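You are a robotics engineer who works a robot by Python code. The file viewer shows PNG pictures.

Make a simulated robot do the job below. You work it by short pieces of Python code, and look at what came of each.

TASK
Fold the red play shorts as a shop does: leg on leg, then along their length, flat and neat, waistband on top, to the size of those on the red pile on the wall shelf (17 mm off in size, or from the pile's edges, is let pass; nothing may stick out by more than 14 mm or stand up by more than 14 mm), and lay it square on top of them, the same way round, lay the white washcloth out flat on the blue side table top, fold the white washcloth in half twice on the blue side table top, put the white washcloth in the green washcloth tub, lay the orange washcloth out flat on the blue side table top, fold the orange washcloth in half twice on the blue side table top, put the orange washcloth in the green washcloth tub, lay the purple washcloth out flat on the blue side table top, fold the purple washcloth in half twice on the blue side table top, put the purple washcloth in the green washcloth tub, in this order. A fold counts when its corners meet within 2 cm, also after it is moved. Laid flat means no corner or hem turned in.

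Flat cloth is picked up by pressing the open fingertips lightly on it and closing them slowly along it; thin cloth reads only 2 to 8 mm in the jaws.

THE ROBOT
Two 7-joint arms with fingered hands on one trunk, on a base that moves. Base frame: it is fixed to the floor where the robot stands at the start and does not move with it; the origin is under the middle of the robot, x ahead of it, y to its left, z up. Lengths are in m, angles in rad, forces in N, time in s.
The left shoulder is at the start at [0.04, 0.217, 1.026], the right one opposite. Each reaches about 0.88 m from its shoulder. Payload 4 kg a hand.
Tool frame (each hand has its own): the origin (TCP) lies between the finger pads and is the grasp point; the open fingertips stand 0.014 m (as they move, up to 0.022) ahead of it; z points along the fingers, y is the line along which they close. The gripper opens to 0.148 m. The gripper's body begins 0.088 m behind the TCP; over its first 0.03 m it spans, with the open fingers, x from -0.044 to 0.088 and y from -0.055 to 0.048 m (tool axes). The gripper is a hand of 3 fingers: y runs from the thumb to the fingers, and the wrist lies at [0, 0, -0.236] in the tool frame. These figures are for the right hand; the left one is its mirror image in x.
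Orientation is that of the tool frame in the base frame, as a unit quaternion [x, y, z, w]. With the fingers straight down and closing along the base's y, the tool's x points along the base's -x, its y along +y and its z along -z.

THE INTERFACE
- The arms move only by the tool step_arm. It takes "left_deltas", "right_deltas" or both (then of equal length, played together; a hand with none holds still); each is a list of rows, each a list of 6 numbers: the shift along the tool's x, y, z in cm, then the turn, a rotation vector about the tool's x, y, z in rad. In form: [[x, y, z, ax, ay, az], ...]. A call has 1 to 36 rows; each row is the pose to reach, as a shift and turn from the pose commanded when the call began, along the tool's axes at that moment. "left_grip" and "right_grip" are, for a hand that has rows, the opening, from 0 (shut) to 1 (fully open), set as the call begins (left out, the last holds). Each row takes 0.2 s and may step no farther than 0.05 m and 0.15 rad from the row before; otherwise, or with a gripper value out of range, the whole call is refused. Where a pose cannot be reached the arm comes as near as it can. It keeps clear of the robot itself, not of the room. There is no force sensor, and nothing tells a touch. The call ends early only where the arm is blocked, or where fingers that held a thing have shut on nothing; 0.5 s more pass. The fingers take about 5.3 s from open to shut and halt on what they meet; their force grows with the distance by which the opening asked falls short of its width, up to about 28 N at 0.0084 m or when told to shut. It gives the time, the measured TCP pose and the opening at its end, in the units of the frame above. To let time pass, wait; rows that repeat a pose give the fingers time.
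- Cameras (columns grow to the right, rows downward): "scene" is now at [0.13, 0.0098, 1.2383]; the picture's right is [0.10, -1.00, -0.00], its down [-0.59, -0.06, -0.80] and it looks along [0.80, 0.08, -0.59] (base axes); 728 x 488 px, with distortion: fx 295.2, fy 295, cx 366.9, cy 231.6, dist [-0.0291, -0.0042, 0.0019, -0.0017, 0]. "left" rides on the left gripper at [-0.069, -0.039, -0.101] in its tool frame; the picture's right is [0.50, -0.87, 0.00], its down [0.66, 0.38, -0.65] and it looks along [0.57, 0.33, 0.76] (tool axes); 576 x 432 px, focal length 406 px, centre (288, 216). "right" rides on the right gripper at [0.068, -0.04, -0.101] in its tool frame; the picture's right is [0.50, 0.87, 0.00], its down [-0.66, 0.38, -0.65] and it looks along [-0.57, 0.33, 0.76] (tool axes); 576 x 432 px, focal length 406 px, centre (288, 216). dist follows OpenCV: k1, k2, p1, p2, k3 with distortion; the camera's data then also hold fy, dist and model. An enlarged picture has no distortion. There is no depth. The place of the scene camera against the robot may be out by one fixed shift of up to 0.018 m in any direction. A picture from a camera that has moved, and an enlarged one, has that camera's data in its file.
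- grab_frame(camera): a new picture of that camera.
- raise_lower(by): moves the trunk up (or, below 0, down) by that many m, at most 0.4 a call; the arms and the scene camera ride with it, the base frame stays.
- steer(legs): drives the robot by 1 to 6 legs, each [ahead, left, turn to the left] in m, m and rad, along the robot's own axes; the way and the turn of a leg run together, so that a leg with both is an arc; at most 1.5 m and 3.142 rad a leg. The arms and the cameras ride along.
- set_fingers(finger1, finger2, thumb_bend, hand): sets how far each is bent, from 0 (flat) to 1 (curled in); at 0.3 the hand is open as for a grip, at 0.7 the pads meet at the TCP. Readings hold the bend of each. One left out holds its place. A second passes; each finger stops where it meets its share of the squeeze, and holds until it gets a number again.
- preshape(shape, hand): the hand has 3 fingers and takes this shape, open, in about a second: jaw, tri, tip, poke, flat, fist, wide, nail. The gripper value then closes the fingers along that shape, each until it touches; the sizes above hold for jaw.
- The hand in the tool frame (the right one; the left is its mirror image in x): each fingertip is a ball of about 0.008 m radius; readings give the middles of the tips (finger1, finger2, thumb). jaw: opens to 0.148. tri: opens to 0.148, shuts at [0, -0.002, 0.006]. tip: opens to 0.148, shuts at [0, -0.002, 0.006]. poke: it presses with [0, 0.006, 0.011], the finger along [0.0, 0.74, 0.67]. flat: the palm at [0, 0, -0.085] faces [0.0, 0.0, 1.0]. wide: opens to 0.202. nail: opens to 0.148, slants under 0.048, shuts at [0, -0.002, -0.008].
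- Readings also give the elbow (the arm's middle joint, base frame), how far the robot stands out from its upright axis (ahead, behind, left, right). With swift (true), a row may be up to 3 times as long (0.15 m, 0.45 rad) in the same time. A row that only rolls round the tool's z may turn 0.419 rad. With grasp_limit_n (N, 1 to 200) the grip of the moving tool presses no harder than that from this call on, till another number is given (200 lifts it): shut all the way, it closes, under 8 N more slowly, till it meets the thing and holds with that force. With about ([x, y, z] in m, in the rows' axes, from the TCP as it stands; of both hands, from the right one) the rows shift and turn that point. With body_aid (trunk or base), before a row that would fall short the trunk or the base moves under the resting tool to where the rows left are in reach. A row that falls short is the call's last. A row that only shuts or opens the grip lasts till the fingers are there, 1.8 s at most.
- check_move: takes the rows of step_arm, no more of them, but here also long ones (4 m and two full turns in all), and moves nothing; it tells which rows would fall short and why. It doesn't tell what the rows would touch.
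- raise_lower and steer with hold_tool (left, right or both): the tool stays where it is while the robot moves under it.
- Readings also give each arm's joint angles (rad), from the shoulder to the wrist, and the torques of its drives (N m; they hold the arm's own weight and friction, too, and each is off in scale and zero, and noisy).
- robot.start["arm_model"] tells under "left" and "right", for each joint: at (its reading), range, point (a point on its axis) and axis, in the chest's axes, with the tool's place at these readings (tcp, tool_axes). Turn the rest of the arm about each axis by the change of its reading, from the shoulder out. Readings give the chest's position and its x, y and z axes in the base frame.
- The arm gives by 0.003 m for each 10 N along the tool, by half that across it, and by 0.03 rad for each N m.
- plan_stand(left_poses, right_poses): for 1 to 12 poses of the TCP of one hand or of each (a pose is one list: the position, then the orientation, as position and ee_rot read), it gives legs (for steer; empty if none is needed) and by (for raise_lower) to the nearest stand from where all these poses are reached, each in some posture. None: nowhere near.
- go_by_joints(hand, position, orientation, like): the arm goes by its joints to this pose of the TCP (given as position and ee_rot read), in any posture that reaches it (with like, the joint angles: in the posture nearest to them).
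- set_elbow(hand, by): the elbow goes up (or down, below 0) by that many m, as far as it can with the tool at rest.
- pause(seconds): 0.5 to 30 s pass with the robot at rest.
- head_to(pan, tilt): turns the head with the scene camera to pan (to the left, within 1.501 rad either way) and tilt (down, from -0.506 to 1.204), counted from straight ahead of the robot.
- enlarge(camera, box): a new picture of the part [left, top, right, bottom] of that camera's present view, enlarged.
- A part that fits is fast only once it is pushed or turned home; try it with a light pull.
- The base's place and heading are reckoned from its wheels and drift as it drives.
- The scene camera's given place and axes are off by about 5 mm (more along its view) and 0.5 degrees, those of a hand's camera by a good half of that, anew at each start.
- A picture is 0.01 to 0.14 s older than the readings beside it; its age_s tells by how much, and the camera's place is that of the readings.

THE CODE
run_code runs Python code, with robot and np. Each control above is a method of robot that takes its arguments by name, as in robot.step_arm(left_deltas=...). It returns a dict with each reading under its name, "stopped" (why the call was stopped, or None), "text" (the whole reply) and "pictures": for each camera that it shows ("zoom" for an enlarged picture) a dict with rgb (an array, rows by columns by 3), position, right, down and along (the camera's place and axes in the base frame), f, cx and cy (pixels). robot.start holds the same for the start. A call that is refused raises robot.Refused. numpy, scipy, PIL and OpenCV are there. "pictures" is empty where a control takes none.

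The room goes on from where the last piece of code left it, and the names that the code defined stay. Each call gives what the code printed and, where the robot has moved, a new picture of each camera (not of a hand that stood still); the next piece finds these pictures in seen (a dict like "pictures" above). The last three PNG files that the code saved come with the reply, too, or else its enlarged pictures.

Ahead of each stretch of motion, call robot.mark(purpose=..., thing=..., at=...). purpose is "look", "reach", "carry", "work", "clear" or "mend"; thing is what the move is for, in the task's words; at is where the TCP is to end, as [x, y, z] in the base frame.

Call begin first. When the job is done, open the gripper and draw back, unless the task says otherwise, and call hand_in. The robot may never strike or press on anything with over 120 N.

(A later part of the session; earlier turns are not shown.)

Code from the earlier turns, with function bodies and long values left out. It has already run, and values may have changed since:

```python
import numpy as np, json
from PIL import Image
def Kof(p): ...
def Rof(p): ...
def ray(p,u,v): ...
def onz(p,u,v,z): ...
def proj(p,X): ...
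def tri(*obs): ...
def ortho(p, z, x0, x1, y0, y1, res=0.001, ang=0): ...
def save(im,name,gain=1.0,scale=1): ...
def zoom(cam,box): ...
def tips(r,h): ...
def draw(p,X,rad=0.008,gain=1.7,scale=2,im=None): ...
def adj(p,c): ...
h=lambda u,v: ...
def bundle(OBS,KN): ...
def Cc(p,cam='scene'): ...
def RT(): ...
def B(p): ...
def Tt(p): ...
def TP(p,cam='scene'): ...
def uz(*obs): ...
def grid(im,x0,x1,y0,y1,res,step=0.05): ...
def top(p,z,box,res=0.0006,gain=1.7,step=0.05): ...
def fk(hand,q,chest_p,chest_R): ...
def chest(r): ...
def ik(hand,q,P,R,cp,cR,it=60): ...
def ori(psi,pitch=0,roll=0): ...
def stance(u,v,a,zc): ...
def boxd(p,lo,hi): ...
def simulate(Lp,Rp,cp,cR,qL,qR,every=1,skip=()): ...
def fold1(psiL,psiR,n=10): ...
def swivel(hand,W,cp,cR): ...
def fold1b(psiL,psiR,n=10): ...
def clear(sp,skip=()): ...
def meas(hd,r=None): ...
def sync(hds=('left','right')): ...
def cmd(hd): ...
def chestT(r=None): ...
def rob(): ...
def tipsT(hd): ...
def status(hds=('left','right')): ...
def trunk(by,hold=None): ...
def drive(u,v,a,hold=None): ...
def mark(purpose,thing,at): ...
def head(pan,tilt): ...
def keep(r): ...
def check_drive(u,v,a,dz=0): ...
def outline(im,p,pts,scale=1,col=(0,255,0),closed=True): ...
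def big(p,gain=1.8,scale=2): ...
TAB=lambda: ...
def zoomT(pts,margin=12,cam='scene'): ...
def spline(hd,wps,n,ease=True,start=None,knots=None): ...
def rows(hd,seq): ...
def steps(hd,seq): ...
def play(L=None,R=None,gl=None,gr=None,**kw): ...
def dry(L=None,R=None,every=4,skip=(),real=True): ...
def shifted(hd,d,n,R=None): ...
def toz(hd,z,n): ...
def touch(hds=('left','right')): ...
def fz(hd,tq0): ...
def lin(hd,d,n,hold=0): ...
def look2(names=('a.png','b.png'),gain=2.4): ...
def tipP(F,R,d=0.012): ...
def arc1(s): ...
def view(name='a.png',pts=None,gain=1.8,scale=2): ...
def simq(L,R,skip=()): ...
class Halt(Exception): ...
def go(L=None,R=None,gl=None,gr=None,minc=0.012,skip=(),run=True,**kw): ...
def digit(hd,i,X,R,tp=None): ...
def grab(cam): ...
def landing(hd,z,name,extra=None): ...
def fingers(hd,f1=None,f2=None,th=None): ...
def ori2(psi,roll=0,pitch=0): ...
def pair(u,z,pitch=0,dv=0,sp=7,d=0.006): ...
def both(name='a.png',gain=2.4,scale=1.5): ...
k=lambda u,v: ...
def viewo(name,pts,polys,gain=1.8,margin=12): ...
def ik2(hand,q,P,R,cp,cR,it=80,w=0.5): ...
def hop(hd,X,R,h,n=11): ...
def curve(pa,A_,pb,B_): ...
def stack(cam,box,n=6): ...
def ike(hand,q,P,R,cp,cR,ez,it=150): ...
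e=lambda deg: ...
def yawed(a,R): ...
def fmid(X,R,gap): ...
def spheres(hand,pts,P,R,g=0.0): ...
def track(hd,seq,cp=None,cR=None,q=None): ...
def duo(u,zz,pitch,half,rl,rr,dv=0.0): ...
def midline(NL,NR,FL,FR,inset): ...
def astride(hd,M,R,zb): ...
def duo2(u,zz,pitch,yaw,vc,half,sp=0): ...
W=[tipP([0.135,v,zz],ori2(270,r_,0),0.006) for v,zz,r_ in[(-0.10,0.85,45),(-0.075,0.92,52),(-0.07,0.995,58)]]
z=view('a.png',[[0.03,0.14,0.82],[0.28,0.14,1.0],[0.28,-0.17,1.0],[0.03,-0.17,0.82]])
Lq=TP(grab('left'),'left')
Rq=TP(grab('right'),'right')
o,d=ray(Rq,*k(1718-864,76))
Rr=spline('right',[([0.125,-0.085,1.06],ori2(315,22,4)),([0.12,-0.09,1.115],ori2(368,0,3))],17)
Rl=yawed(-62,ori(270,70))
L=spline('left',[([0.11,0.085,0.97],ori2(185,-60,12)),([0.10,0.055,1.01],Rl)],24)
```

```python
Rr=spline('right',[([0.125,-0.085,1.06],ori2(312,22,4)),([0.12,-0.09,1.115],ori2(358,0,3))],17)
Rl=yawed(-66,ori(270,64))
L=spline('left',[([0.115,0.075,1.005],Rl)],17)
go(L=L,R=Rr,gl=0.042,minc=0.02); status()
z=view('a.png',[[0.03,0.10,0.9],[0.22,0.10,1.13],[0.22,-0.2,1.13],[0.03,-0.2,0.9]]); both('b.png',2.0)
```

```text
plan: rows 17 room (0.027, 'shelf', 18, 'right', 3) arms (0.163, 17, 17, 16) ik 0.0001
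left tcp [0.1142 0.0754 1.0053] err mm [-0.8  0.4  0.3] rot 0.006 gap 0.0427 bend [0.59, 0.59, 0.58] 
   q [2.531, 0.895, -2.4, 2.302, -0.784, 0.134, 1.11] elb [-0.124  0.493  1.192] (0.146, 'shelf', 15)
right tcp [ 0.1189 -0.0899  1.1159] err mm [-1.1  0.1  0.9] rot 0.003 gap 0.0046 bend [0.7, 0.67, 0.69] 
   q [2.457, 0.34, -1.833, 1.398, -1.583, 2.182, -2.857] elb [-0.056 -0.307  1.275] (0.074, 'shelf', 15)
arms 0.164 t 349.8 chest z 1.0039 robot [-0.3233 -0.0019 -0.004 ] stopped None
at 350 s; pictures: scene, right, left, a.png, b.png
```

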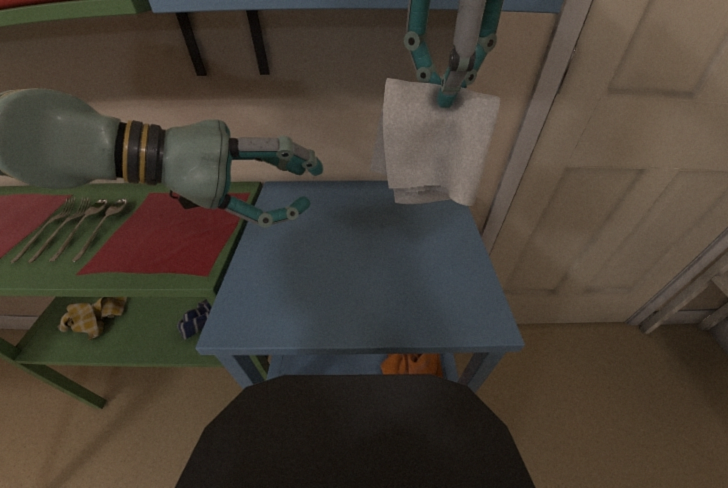

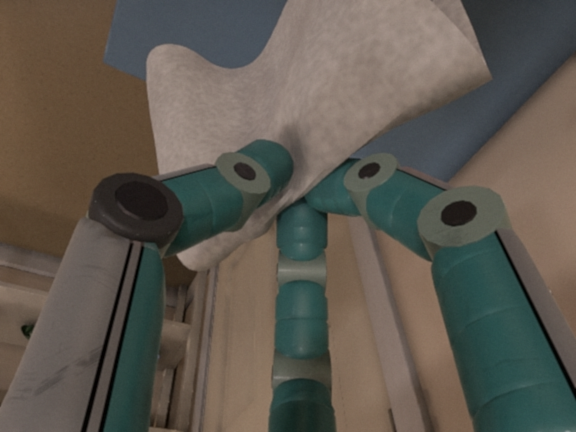

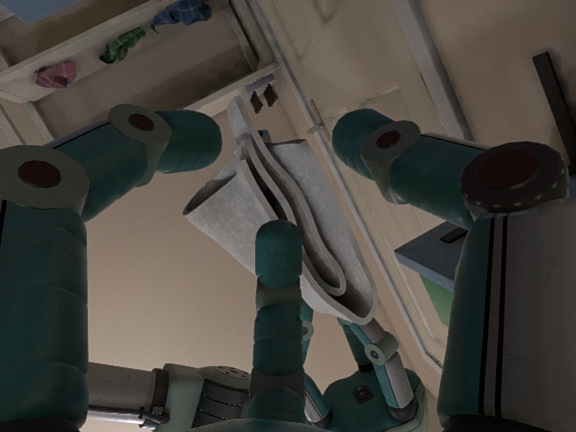

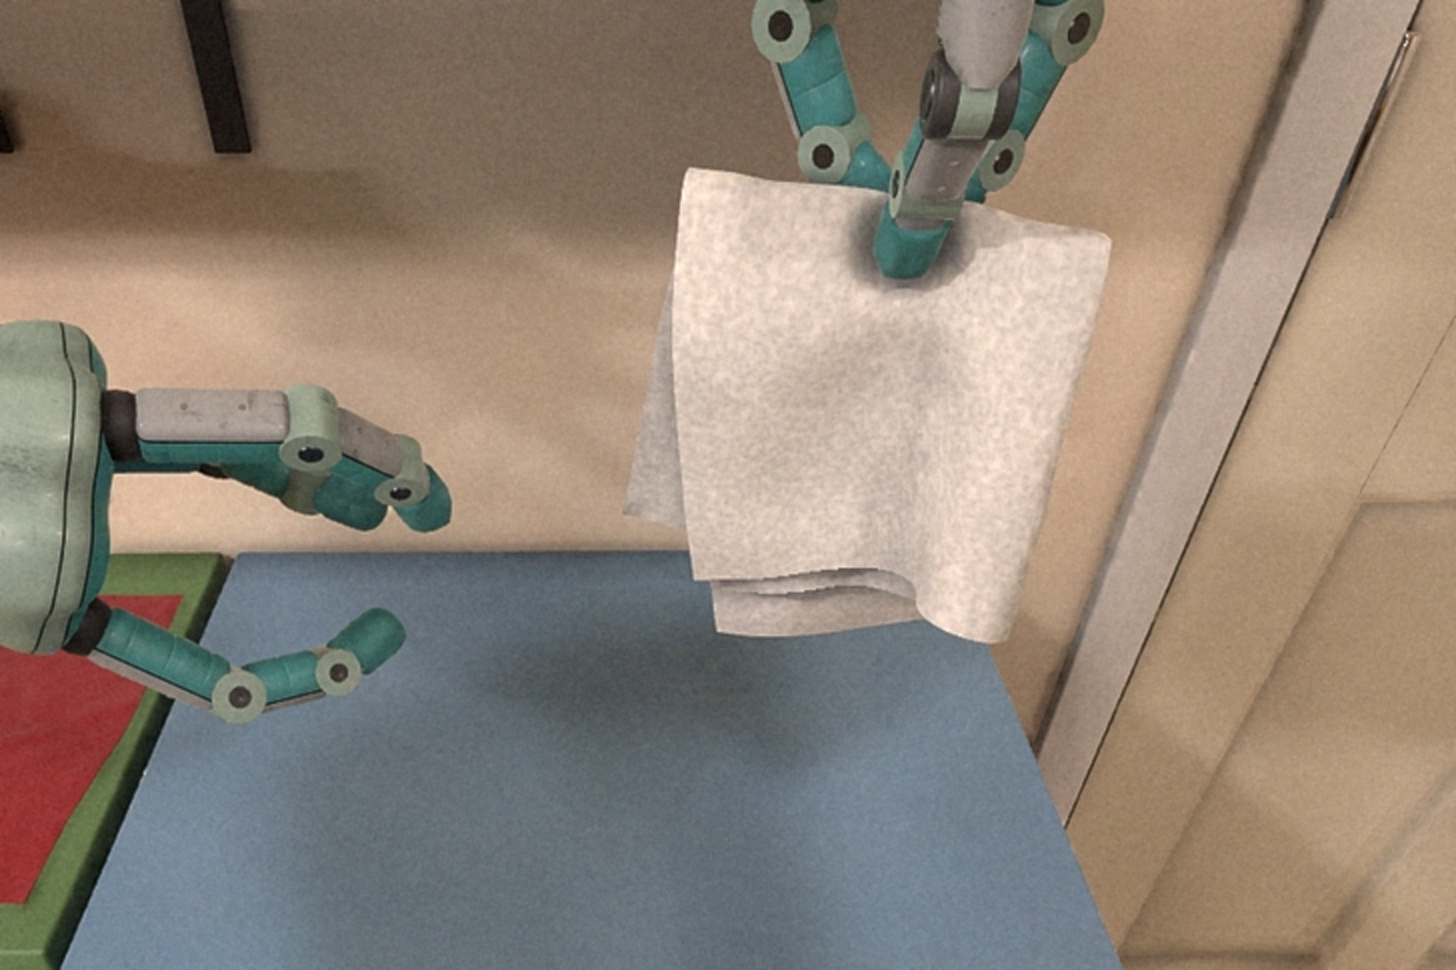

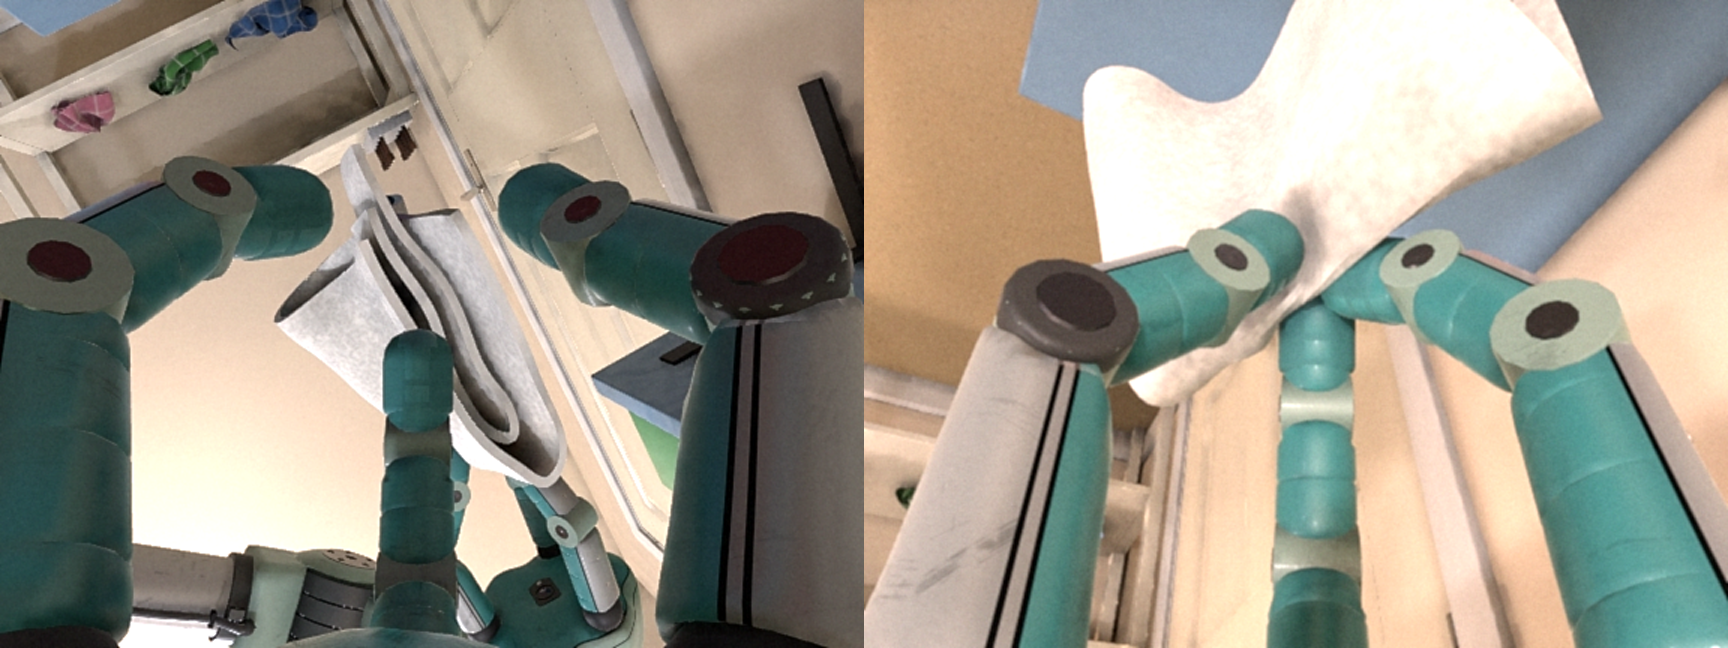

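```python
zl=TP(zoom('left',[170,80,400,252]),'left'); save(big(zl,2.4,2),'b.png'); Lq=TP(grab('left'),'left')
print('c1',tri((z,*h(625,513)),(Lq,*k(458,211))))
print('c4',tri((z,*h(695,578)),(Lq,*k(357,238))),'c2',tri((z,*h(718,632)),(Lq,*k(355,148))))
curve(z,[(640,440),(655,360),(668,300)],Lq,[np.array(p)*2/1.5 for p in[(458,211),(490,280),(520,345),(545,410),(562,450)]])
curve(z,[(650,518),(680,528)],Lq,[np.array(p)*2/1.5 for p in[(458,211),(430,215),(400,213)]])
print(tipsT('left'))
```

```text
c1 (array([ 0.1486, -0.0137,  0.9979]), [0.0014, 0.0014])
c4 (array([ 0.1136, -0.0382,  0.9911]), [0.0001, 0.0001]) c2 (array([ 0.1292, -0.05  ,  0.9572]), [0.0019, 0.0019])
(640, 440) (array([ 0.1499, -0.019 ,  1.0255]), [0.0001, 0.0001])
(655, 360) (array([ 0.1502, -0.0236,  1.0549]), [0.0002, 0.0002])
(668, 300) (array([ 0.1492, -0.0272,  1.0758]), [0.0001, 0.0001])
(650, 518) (array([ 0.144 , -0.0231,  0.9968]), [0.0001, 0.0001])
(680, 528) (array([ 0.1408, -0.0342,  0.9947]), [0.0001, 0.0001])
[[0.0981 0.0747 0.98  ]
 [0.1086 0.0549 1.0255]
 [0.1429 0.0831 1.0033]]
at 350 s; pictures: b.png
```

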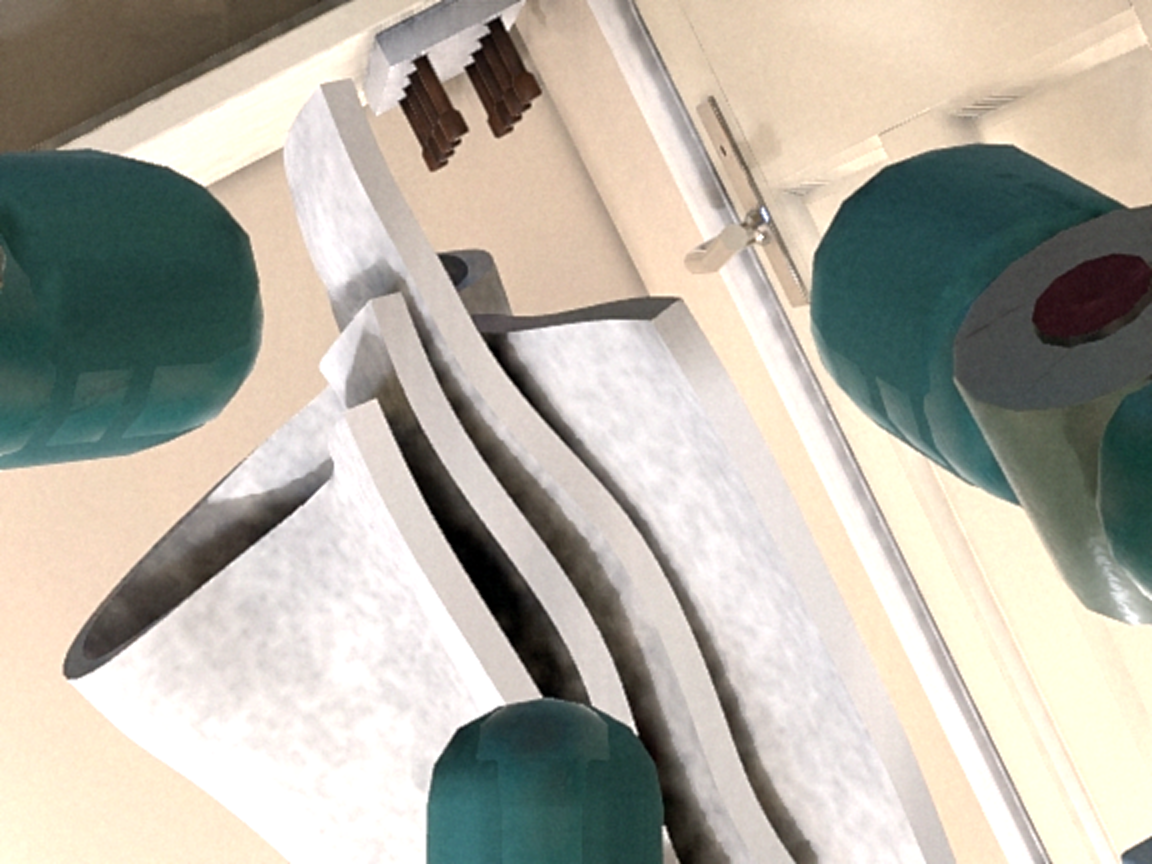

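```python
Rl=yawed(-84,ori(270,66)); Pb=np.array([0.1425,-0.031,1.016]); Pg=Pb-0.006*Rl[:,2]
mark('mend','white washcloth',Pg)
L=spline('left',[(Pg-0.04*Rl[:,2],Rl),(Pg,Rl)],11)
go(L=L); status(['left'])
z=view('a.png',[[0.03,0.10,0.9],[0.22,0.10,1.13],[0.22,-0.2,1.13],[0.03,-0.2,0.9]]); save(big(grab('left'),2.2,2),'b.png')
```

```text
plan: rows 11 room (0.066, 'shelf', 12, 'left', 7) arms (0.084, 17, 17, 9) ik 0.0002
left tcp [ 0.1406 -0.0255  1.019 ] err mm [-1.4  0.1  0.6] rot 0.002 gap 0.0427 bend [0.59, 0.59, 0.58] 
   q [2.059, 0.709, -1.864, 1.967, -0.667, 0.476, 0.703] elb [-0.017  0.436  1.136] (0.074, 'shelf', 12)
t 352.8 chest z 1.0039 robot [-0.3233 -0.0019 -0.004 ] stopped None
at 353 s; pictures: scene, left, a.png, b.png
```

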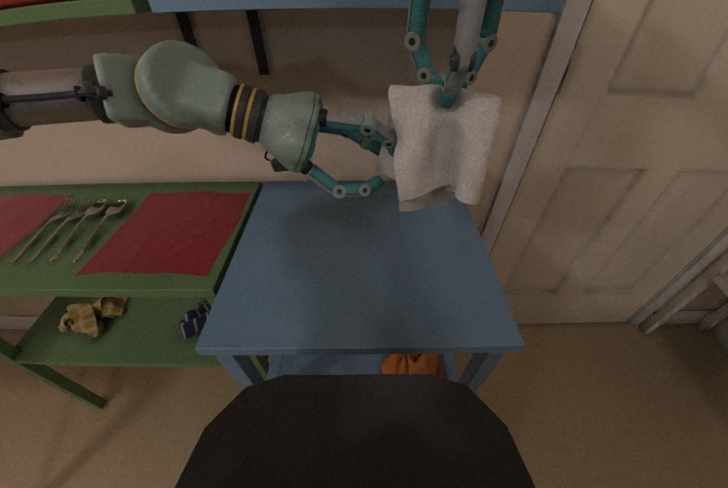

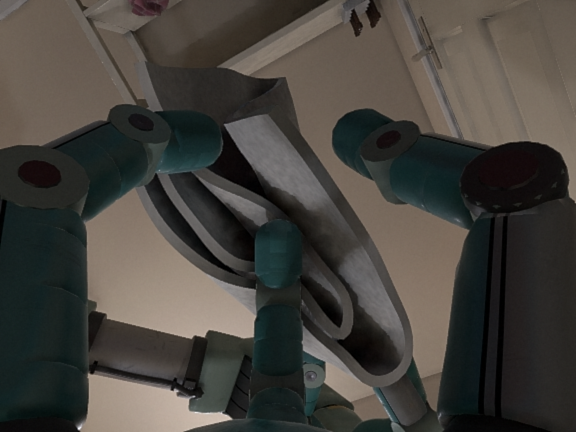

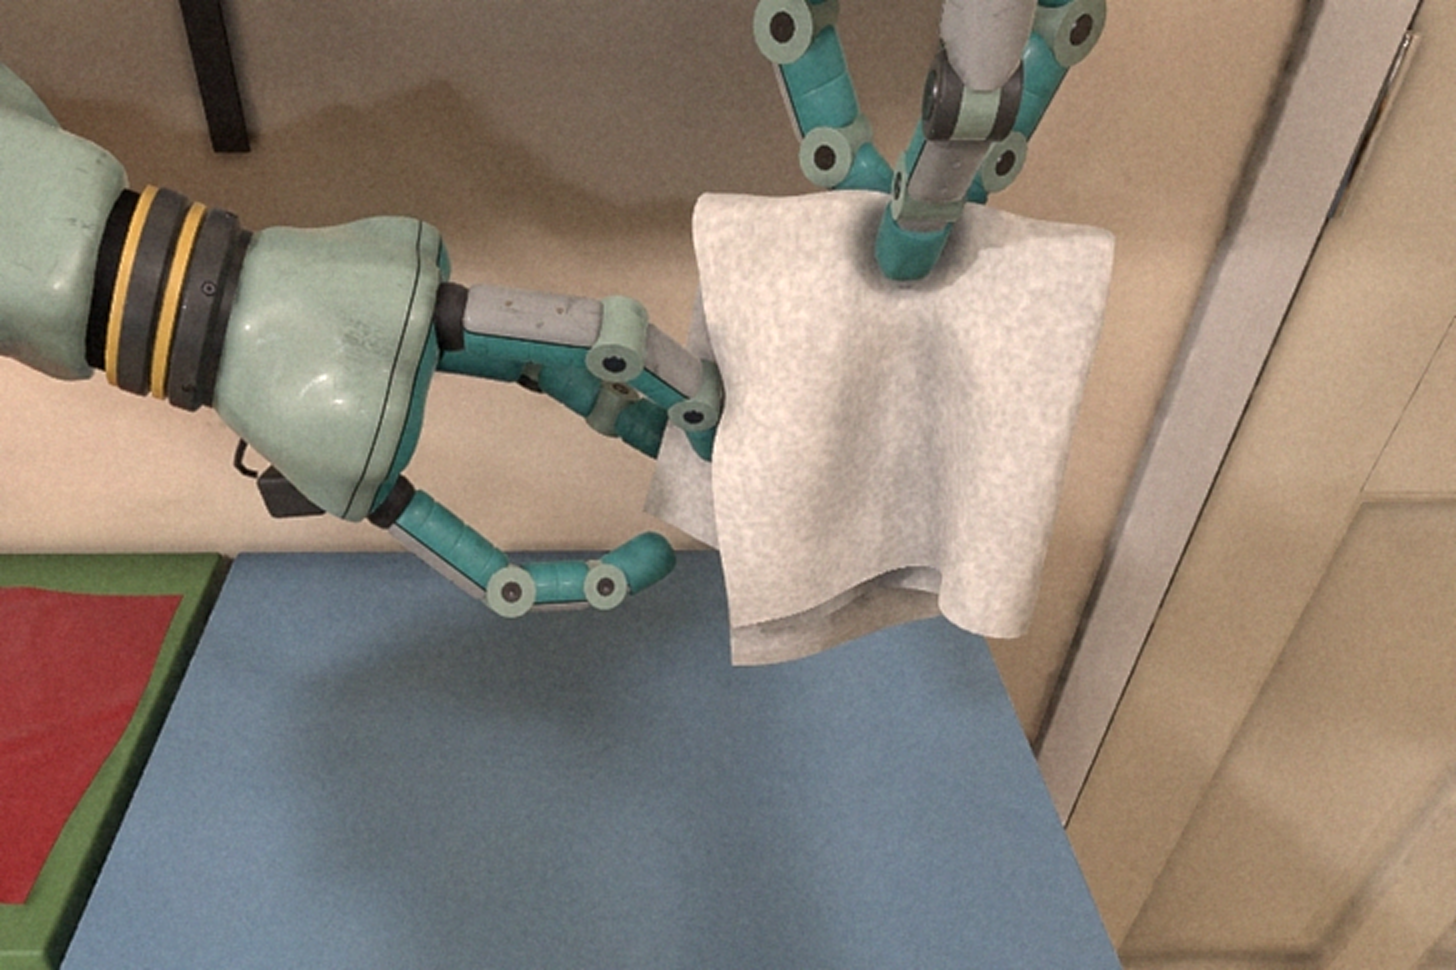

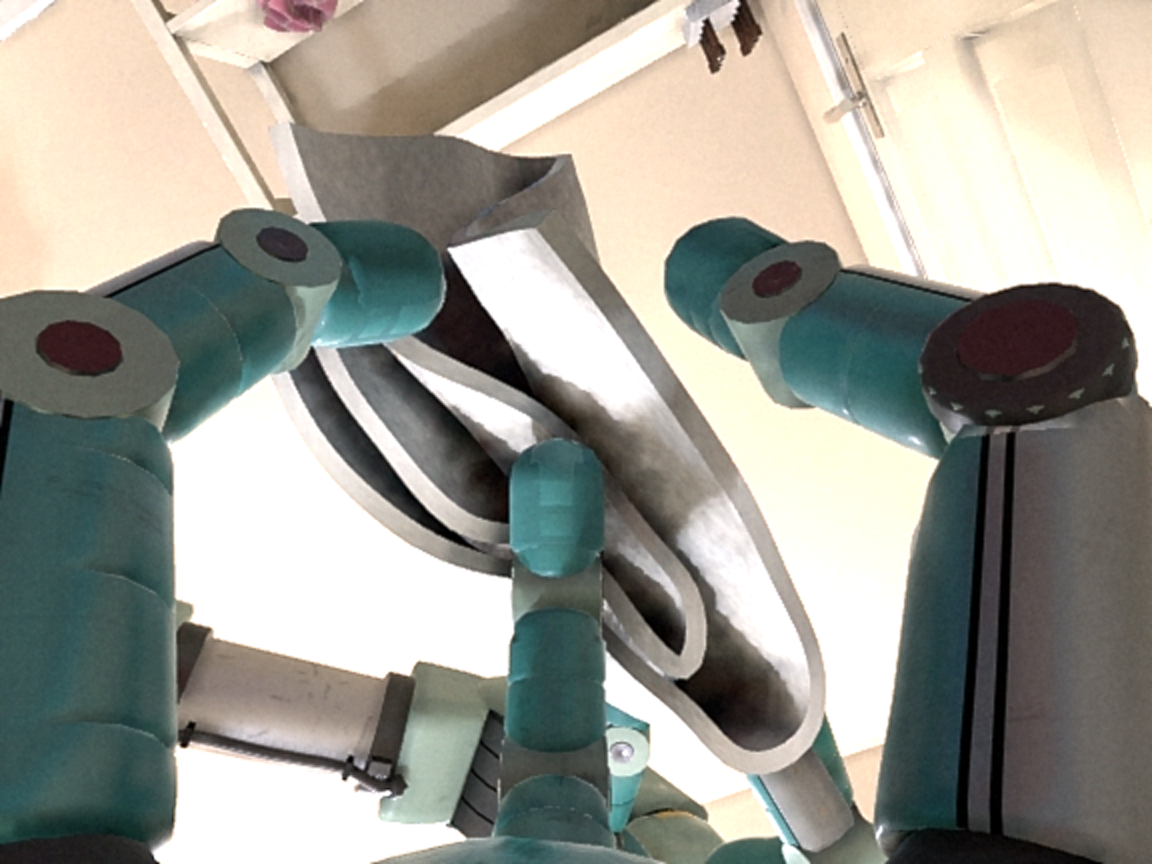

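```python
Lq=TP(grab('left'),'left')
c1,res=tri((z,*h(643,512)),(Lq,*h(545,220))); P,R=meas('left'); print(c1,res,'in tool',R.T@(c1-P))
curve(z,[(660,455),(668,425)],Lq,[(548,220),(620,320),(690,420),(750,510)])
curve(z,[(680,530),(712,548)],Lq,[(548,212),(500,215),(460,235),(455,225),(500,200),(560,165)])
```

```text
[ 0.1524 -0.0212  0.9956] [0.001, 0.001] in tool [-0.0226 -0.0123  0.0067]
(660, 455) (array([ 0.1558, -0.027 ,  1.0163]), [0.0001, 0.0001])
(668, 425) (array([ 0.1571, -0.0296,  1.0277]), [0.0, 0.0])
(680, 530) (array([ 0.1439, -0.0348,  0.9919]), [0.0, 0.0])
(712, 548) (array([ 0.1342, -0.0461,  0.9902]), [0.0, 0.0])
at 353 s; pictures: none, as the robot has not moved
```

```python
Pg=np.array([0.151,-0.0395,1.010])-0.006*Rl[:,2]; P,R=cmd('left')
L=spline('left',[(P+[0.009,-0.001,-0.004],Rl),(Pg,Rl)],5,ease=False); L+=[L[-1]]*3
go(L=L,gl=0.0); status(['left'])
save(big(grab('left'),2.2,2),'b.png')
```

```text
plan: rows 8 room (0.064, 'shelf', 12, 'left', 1) arms (0.085, 16, 17, 4) ik 0.0001
left tcp [ 0.1493 -0.0343  1.0128] err mm [-1.2 -0.3  0.4] rot 0.002 gap 0.0 bend [0.68, 0.68, 0.7] 
   q [2.035, 0.679, -1.861, 1.936, -0.668, 0.469, 0.693] elb [-0.008  0.427  1.132] (0.069, 'shelf', 12)
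t 355.5 chest z 1.0039 robot [-0.3233 -0.0019 -0.004 ] stopped None
at 356 s; pictures: scene, left, b.png
```

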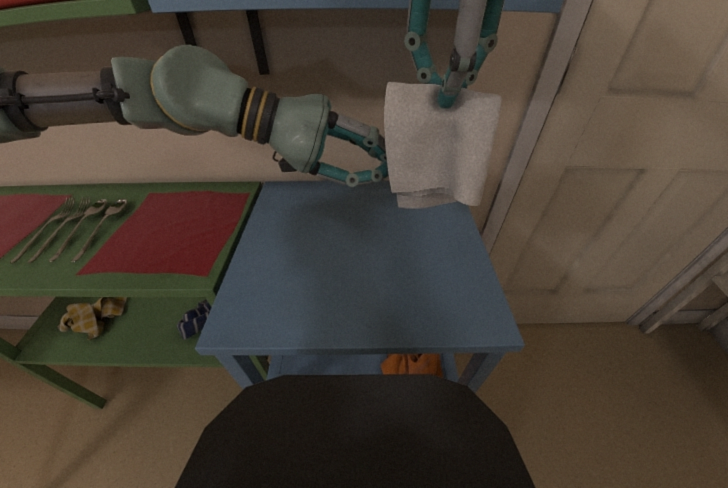

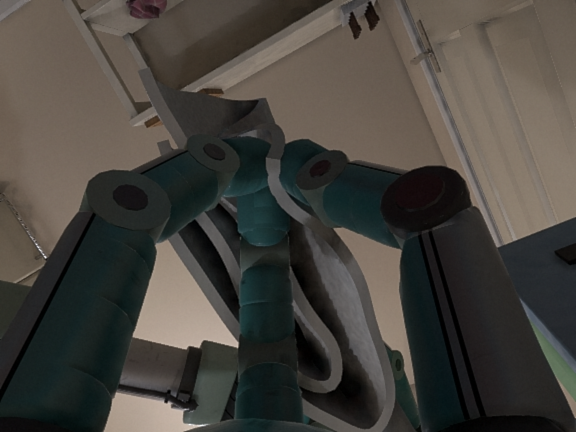

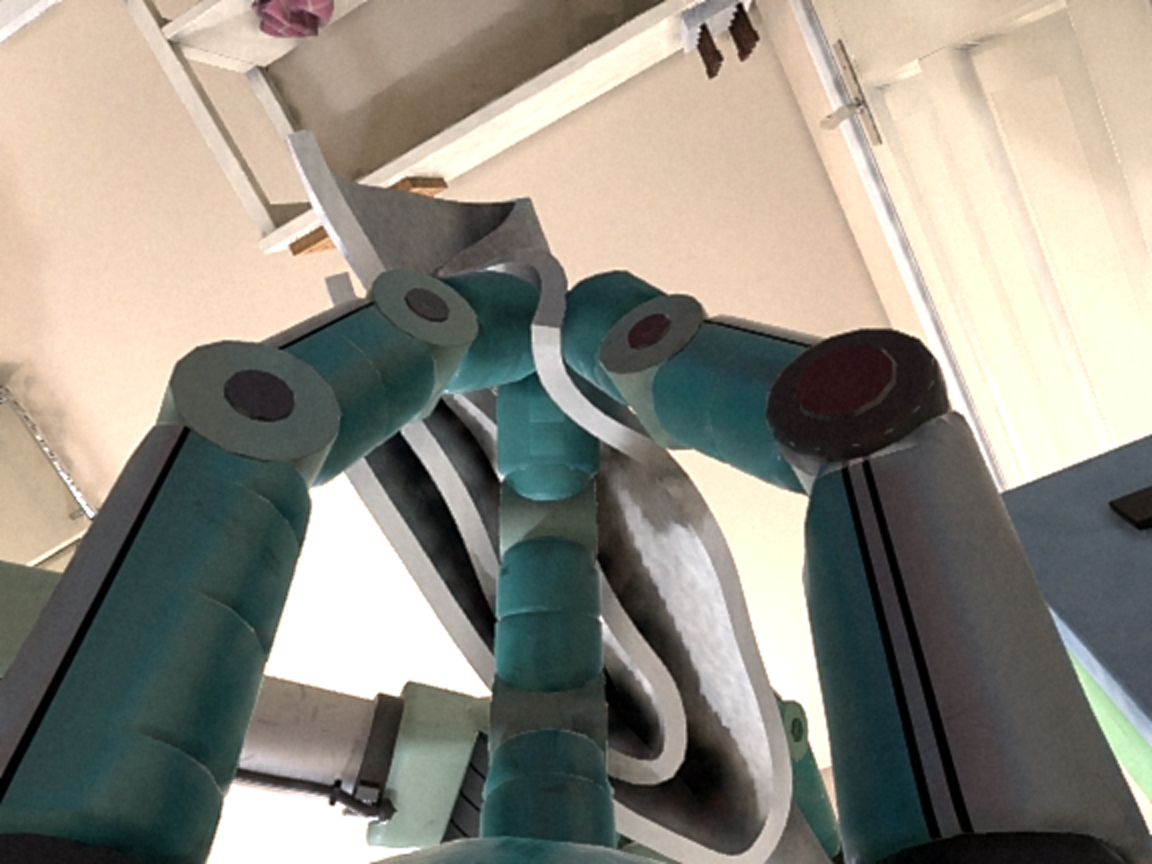

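```python
mark('mend','white washcloth',[0.11,0.085,1.19])
L=spline('left',[([0.14,0.0,1.05],yawed(-80,ori(270,55))),([0.12,0.07,1.15],ori2(215,-22,6)),([0.11,0.085,1.19],ori2(245,-4,8))],24,knots=[0.3,0.7,1])
Rr=spline('right',[([0.12,-0.10,1.13],ori2(350,0,3)),([0.115,-0.16,1.11],ori2(275,18,5)),([0.11,-0.15,1.04],ori2(205,45,12)),([0.105,-0.125,1.01],yawed(62,ori(90,62)))],32,knots=[0.17,0.48,0.8,1])
dry(L=L,R=Rr,every=4)
```

```text
left rows 24 max step (np.float64(0.0164), 0.091)
right rows 32 max step (np.float64(0.0093), 0.16)
0  | l e0.000 q4 1.91 q6 0.49 q7 0.68 elb [-0.01  0.43  1.13] (0.065, 'shelf', 12) | r e0.000 q4 1.38 q6 2.18 q7 -2.86 elb [-0.05 -0.31  1.27] (0.073, 'shelf', 15) | arms 0.084 (16, 17)
4  | l e0.000 q4 1.91 q6 0.58 q7 0.77 elb [-0.03  0.42  1.17] (0.063, 'shelf', 12) | r e0.000 q4 1.34 q6 2.22 q7 -2.83 elb [-0.06 -0.3   1.28] (0.076, 'tub', 15) | arms 0.093 (17, 17)
8  | l e0.000 q4 1.86 q6 0.78 q7 0.86 elb [-0.06  0.41  1.22] (0.067, 'shelf', 15) | r e0.000 q4 1.36 q6 2.20 q7 -2.40 elb [-0.06 -0.34  1.26] (0.073, 'tub', 15) | arms 0.104 (15, 18)
12  | l e0.000 q4 1.66 q6 1.21 q7 0.90 elb [-0.1   0.38  1.28] (0.071, 'shelf', 15) | r e0.000 q4 1.47 q6 2.10 q7 -1.78 elb [-0.07 -0.4   1.24] (0.058, 'tub', 18) | arms 0.150 (16, 18)
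16  | l e0.000 q4 1.41 q6 1.64 q7 0.87 elb [-0.12  0.33  1.32] (0.083, 'shelf', 16) | r e0.000 q4 1.58 q6 1.94 q7 -1.16 elb [-0.07 -0.44  1.2 ] (0.034, 'shelf', 18) | arms 0.197 (17, 16)
20  | l e0.000 q4 1.29 q6 1.83 q7 1.04 elb [-0.14  0.28  1.34] (0.097, 'shelf', 17) | r e0.000 q4 1.72 q6 1.68 q7 -0.59 elb [-0.08 -0.48  1.15] (0.019, 'shelf', 18) | arms 0.223 (17, 16)
24  | l e0.000 q4 1.21 q6 1.95 q7 1.10 elb [-0.15  0.25  1.34] (0.1, 'shelf', 17) | r e0.000 q4 1.92 q6 1.33 q7 0.01 elb [-0.1  -0.51  1.11] (0.074, 'shelf', 18) | arms 0.241 (17, 17)
28  | l e0.000 q4 1.21 q6 1.95 q7 1.10 elb [-0.15  0.25  1.34] (0.1, 'shelf', 17) | r e0.000 q4 2.16 q6 0.90 q7 0.84 elb [-0.13 -0.54  1.08] (0.133, 'shelf', 15) | arms 0.244 (17, 17)
31  | l e0.000 q4 1.21 q6 1.95 q7 1.10 elb [-0.15  0.25  1.34] (0.1, 'shelf', 17) | r e0.000 q4 2.30 q6 0.70 q7 1.43 elb [-0.14 -0.54  1.08] (0.153, 'shelf', 15) | arms 0.241 (17, 17)
right hand would fall short: row 29, 30, 31, 32 (row 29: joint 7 at its end (1 is at the shoulder); short by 0.003 m and 1.85 rad; another posture of the arm reaches the last pose; with body_aid the robot looks for a place from which the rows are in reach)
left fingertips at the last pose, as now bent (base frame): [[0.503, 0.121, 1.182], [0.507, 0.113, 1.186], [0.515, 0.126, 1.184]]
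right fingertips at the last pose, as now bent (base frame): [[0.456, -0.076, 1.004], [0.461, -0.072, 1.015], [0.472, -0.087, 1.007]]
at 356 s; pictures: scene
```

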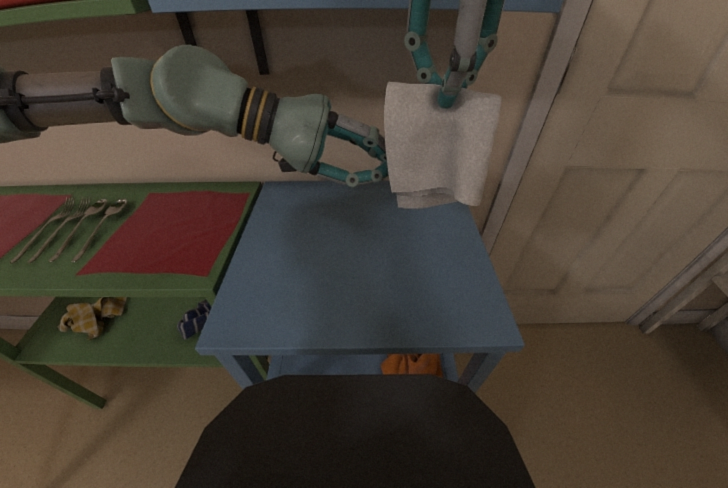

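```python
Rr=spline('right',[([0.115,-0.10,1.13],ori2(348,0,3)),([0.095,-0.16,1.10],ori2(275,18,6)),([0.09,-0.155,1.04],ori2(208,42,12))],26,knots=[0.2,0.6,1])
go(L=L,R=Rr,gr=0.042,minc=0.02)
Rr=spline('right',[([0.11,-0.11,1.005],yawed(64,ori(90,62)))],8)
go(R=Rr,minc=0.02); status()
z=view('a.png',[[0.03,0.22,0.85],[0.22,0.22,1.2],[0.22,-0.12,1.2],[0.03,-0.12,0.85]]); both('b.png',2.0)
```

```text
plan: rows 26 room (0.042, 'shelf', 18, 'right', 19) arms (0.084, 16, 17, 0) ik 0.0001
Traceback (most recent call last):
  File "code149", line 5, in <module>
    go(R=Rr,minc=0.02); status()
    ~~^^^^^^^^^^^^^^^^
  File "code35", line 19, in go
    if st[0]>0.0499 or st[1]>0.1499: raise Halt('step too long %s %s'%(hd,st))
                                     ^^^^^^^^^^^^^^^^^^^^^^^^^^^^^^^^^^^^^^^^^
Halt: step too long right (np.float64(0.0101), 0.167)
at 363 s; pictures: scene, right, left
```

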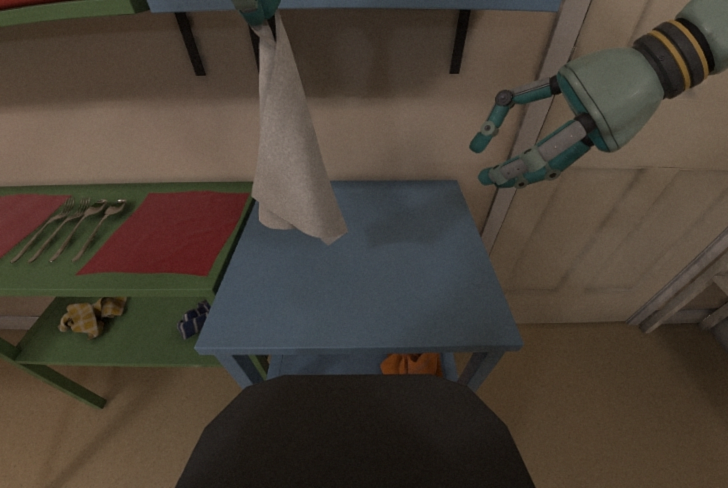

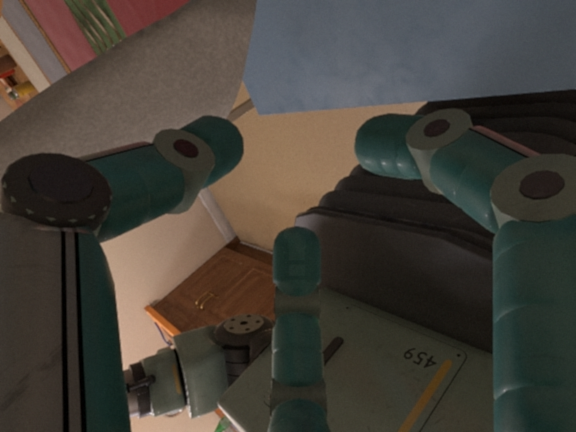

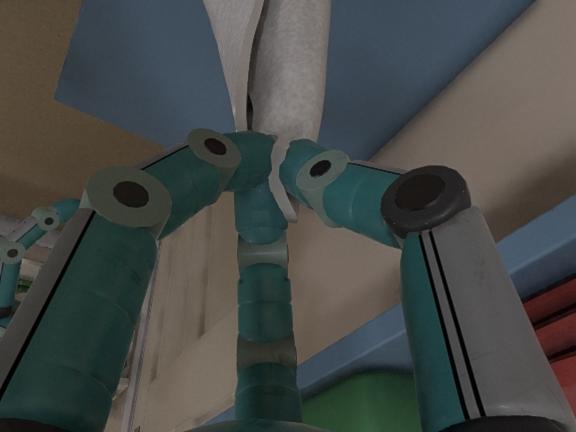

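```python
Rr=spline('right',[([0.11,-0.11,1.005],yawed(64,ori(90,62)))],10)
go(R=Rr,minc=0.02); status()
z=view('a.png',[[0.03,0.22,0.85],[0.22,0.22,1.2],[0.22,-0.12,1.2],[0.03,-0.12,0.85]]); save(big(grab('right'),2.0,2),'b.png')
```

```text
plan: rows 10 room (0.085, 'shelf', 18, 'right', 0) arms (0.234, 17, 17, 8) ik 0.0001
left tcp [0.1093 0.0852 1.1905] err mm [-0.7  0.2  0.5] rot 0.006 gap 0.0 bend [0.69, 0.72, 0.7] 
   q [2.704, 0.246, -2.101, 1.225, -1.3, 2.105, 1.223] elb [-0.117  0.282  1.325] (0.1, 'shelf', 17)
right tcp [ 0.1095 -0.1101  1.0053] err mm [-0.5 -0.1  0.3] rot 0.006 gap 0.0416 bend [0.59, 0.59, 0.59] 
   q [2.124, 1.143, -1.806, 2.292, -1.41, 0.628, 1.433] elb [-0.132 -0.535  1.092] (0.15, 'shelf', 15)
arms 0.234 t 367.7 chest z 1.0035 robot [-0.3233 -0.0019 -0.004 ] stopped None
at 368 s; pictures: scene, right, a.png, b.png
```

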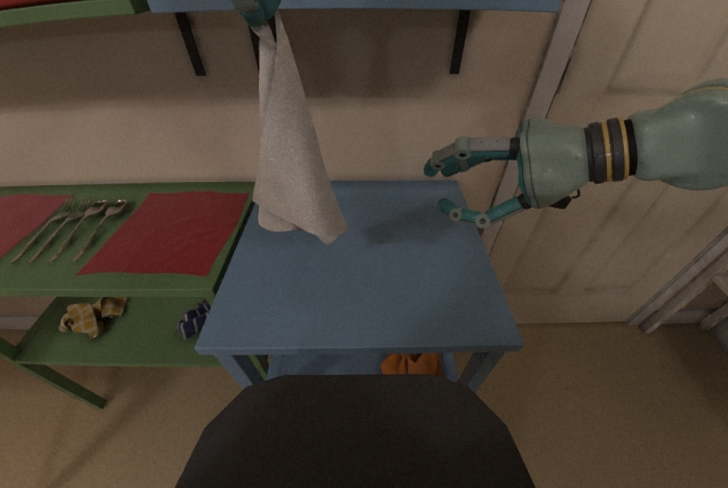

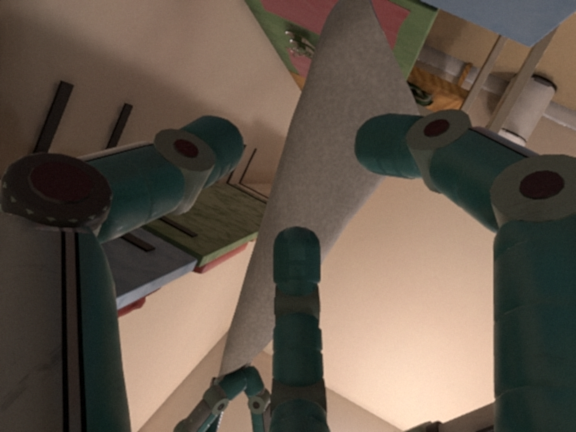

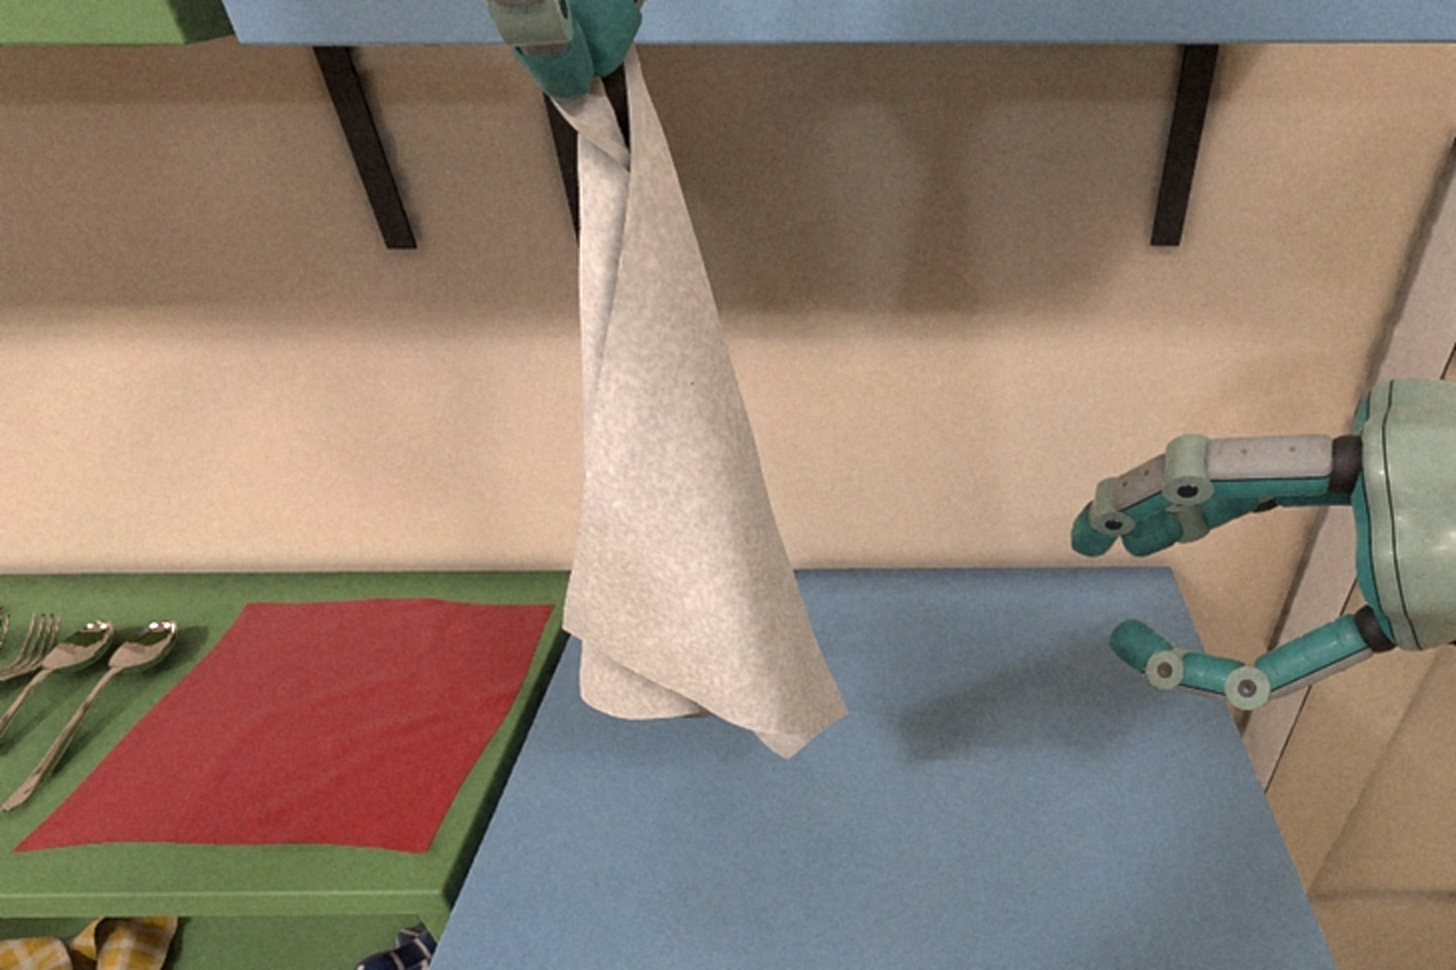

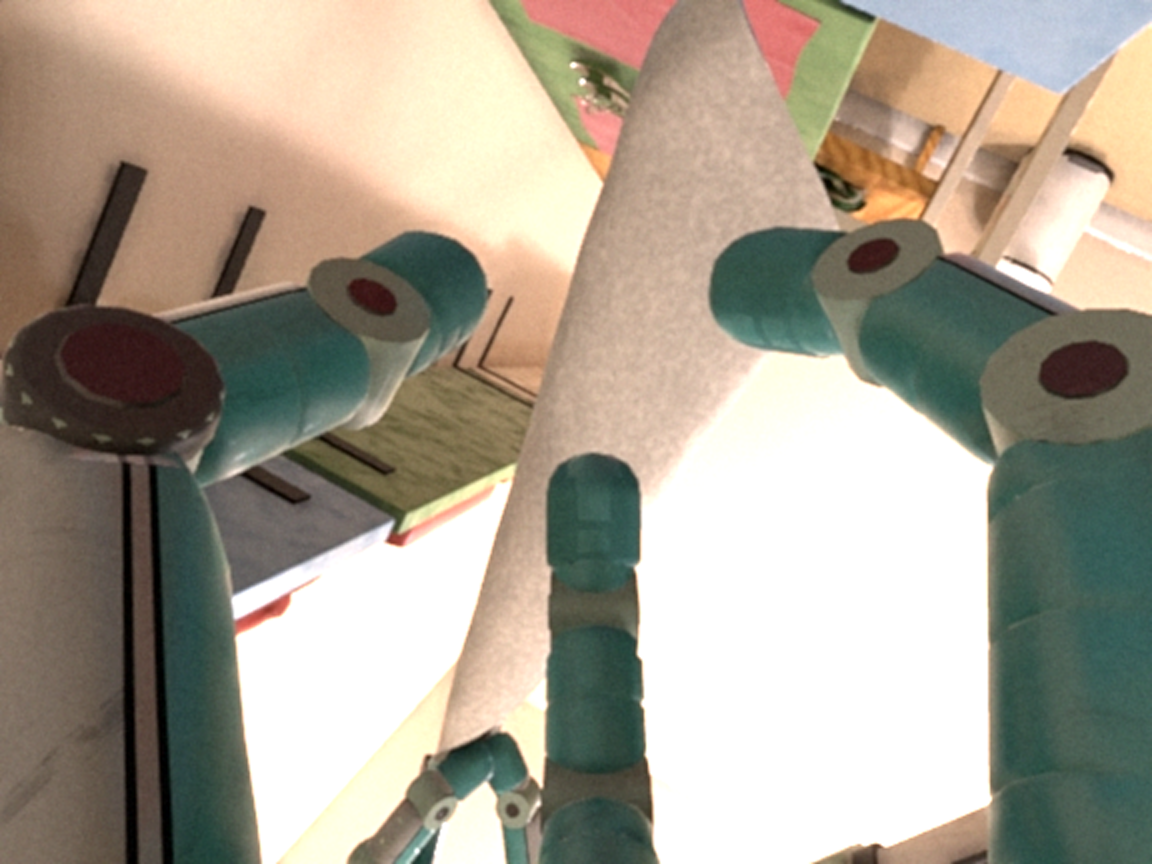

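```python
status()
```

```text
left tcp [0.1093 0.0852 1.1905] err mm [-0.7  0.2  0.5] rot 0.006 gap 0.0 bend [0.69, 0.72, 0.7] 
   q [2.704, 0.246, -2.101, 1.225, -1.3, 2.105, 1.223] elb [-0.117  0.282  1.325] (0.1, 'shelf', 17)
right tcp [ 0.1095 -0.1101  1.0053] err mm [-0.5 -0.1  0.3] rot 0.006 gap 0.0416 bend [0.59, 0.59, 0.59] 
   q [2.124, 1.143, -1.806, 2.292, -1.41, 0.628, 1.433] elb [-0.132 -0.535  1.092] (0.15, 'shelf', 15)
arms 0.234 t 367.7 chest z 1.0035 robot [-0.3233 -0.0019 -0.004 ] stopped None
at 368 s; pictures: none, as the robot has not moved
```

```python
box=[np.array([0.11,0.085+a,zz]) for a in(-0.17,0.17) for zz in(0.80,1.2)]
z=view('a.png',box,gain=1.3)
both('b.png',gain=2.0)
s=grab('scene'); Image.fromarray(big(s,1.5,2)).save('c.png')
```

```text
at 368 s; pictures: a.png, b.png, c.png
```

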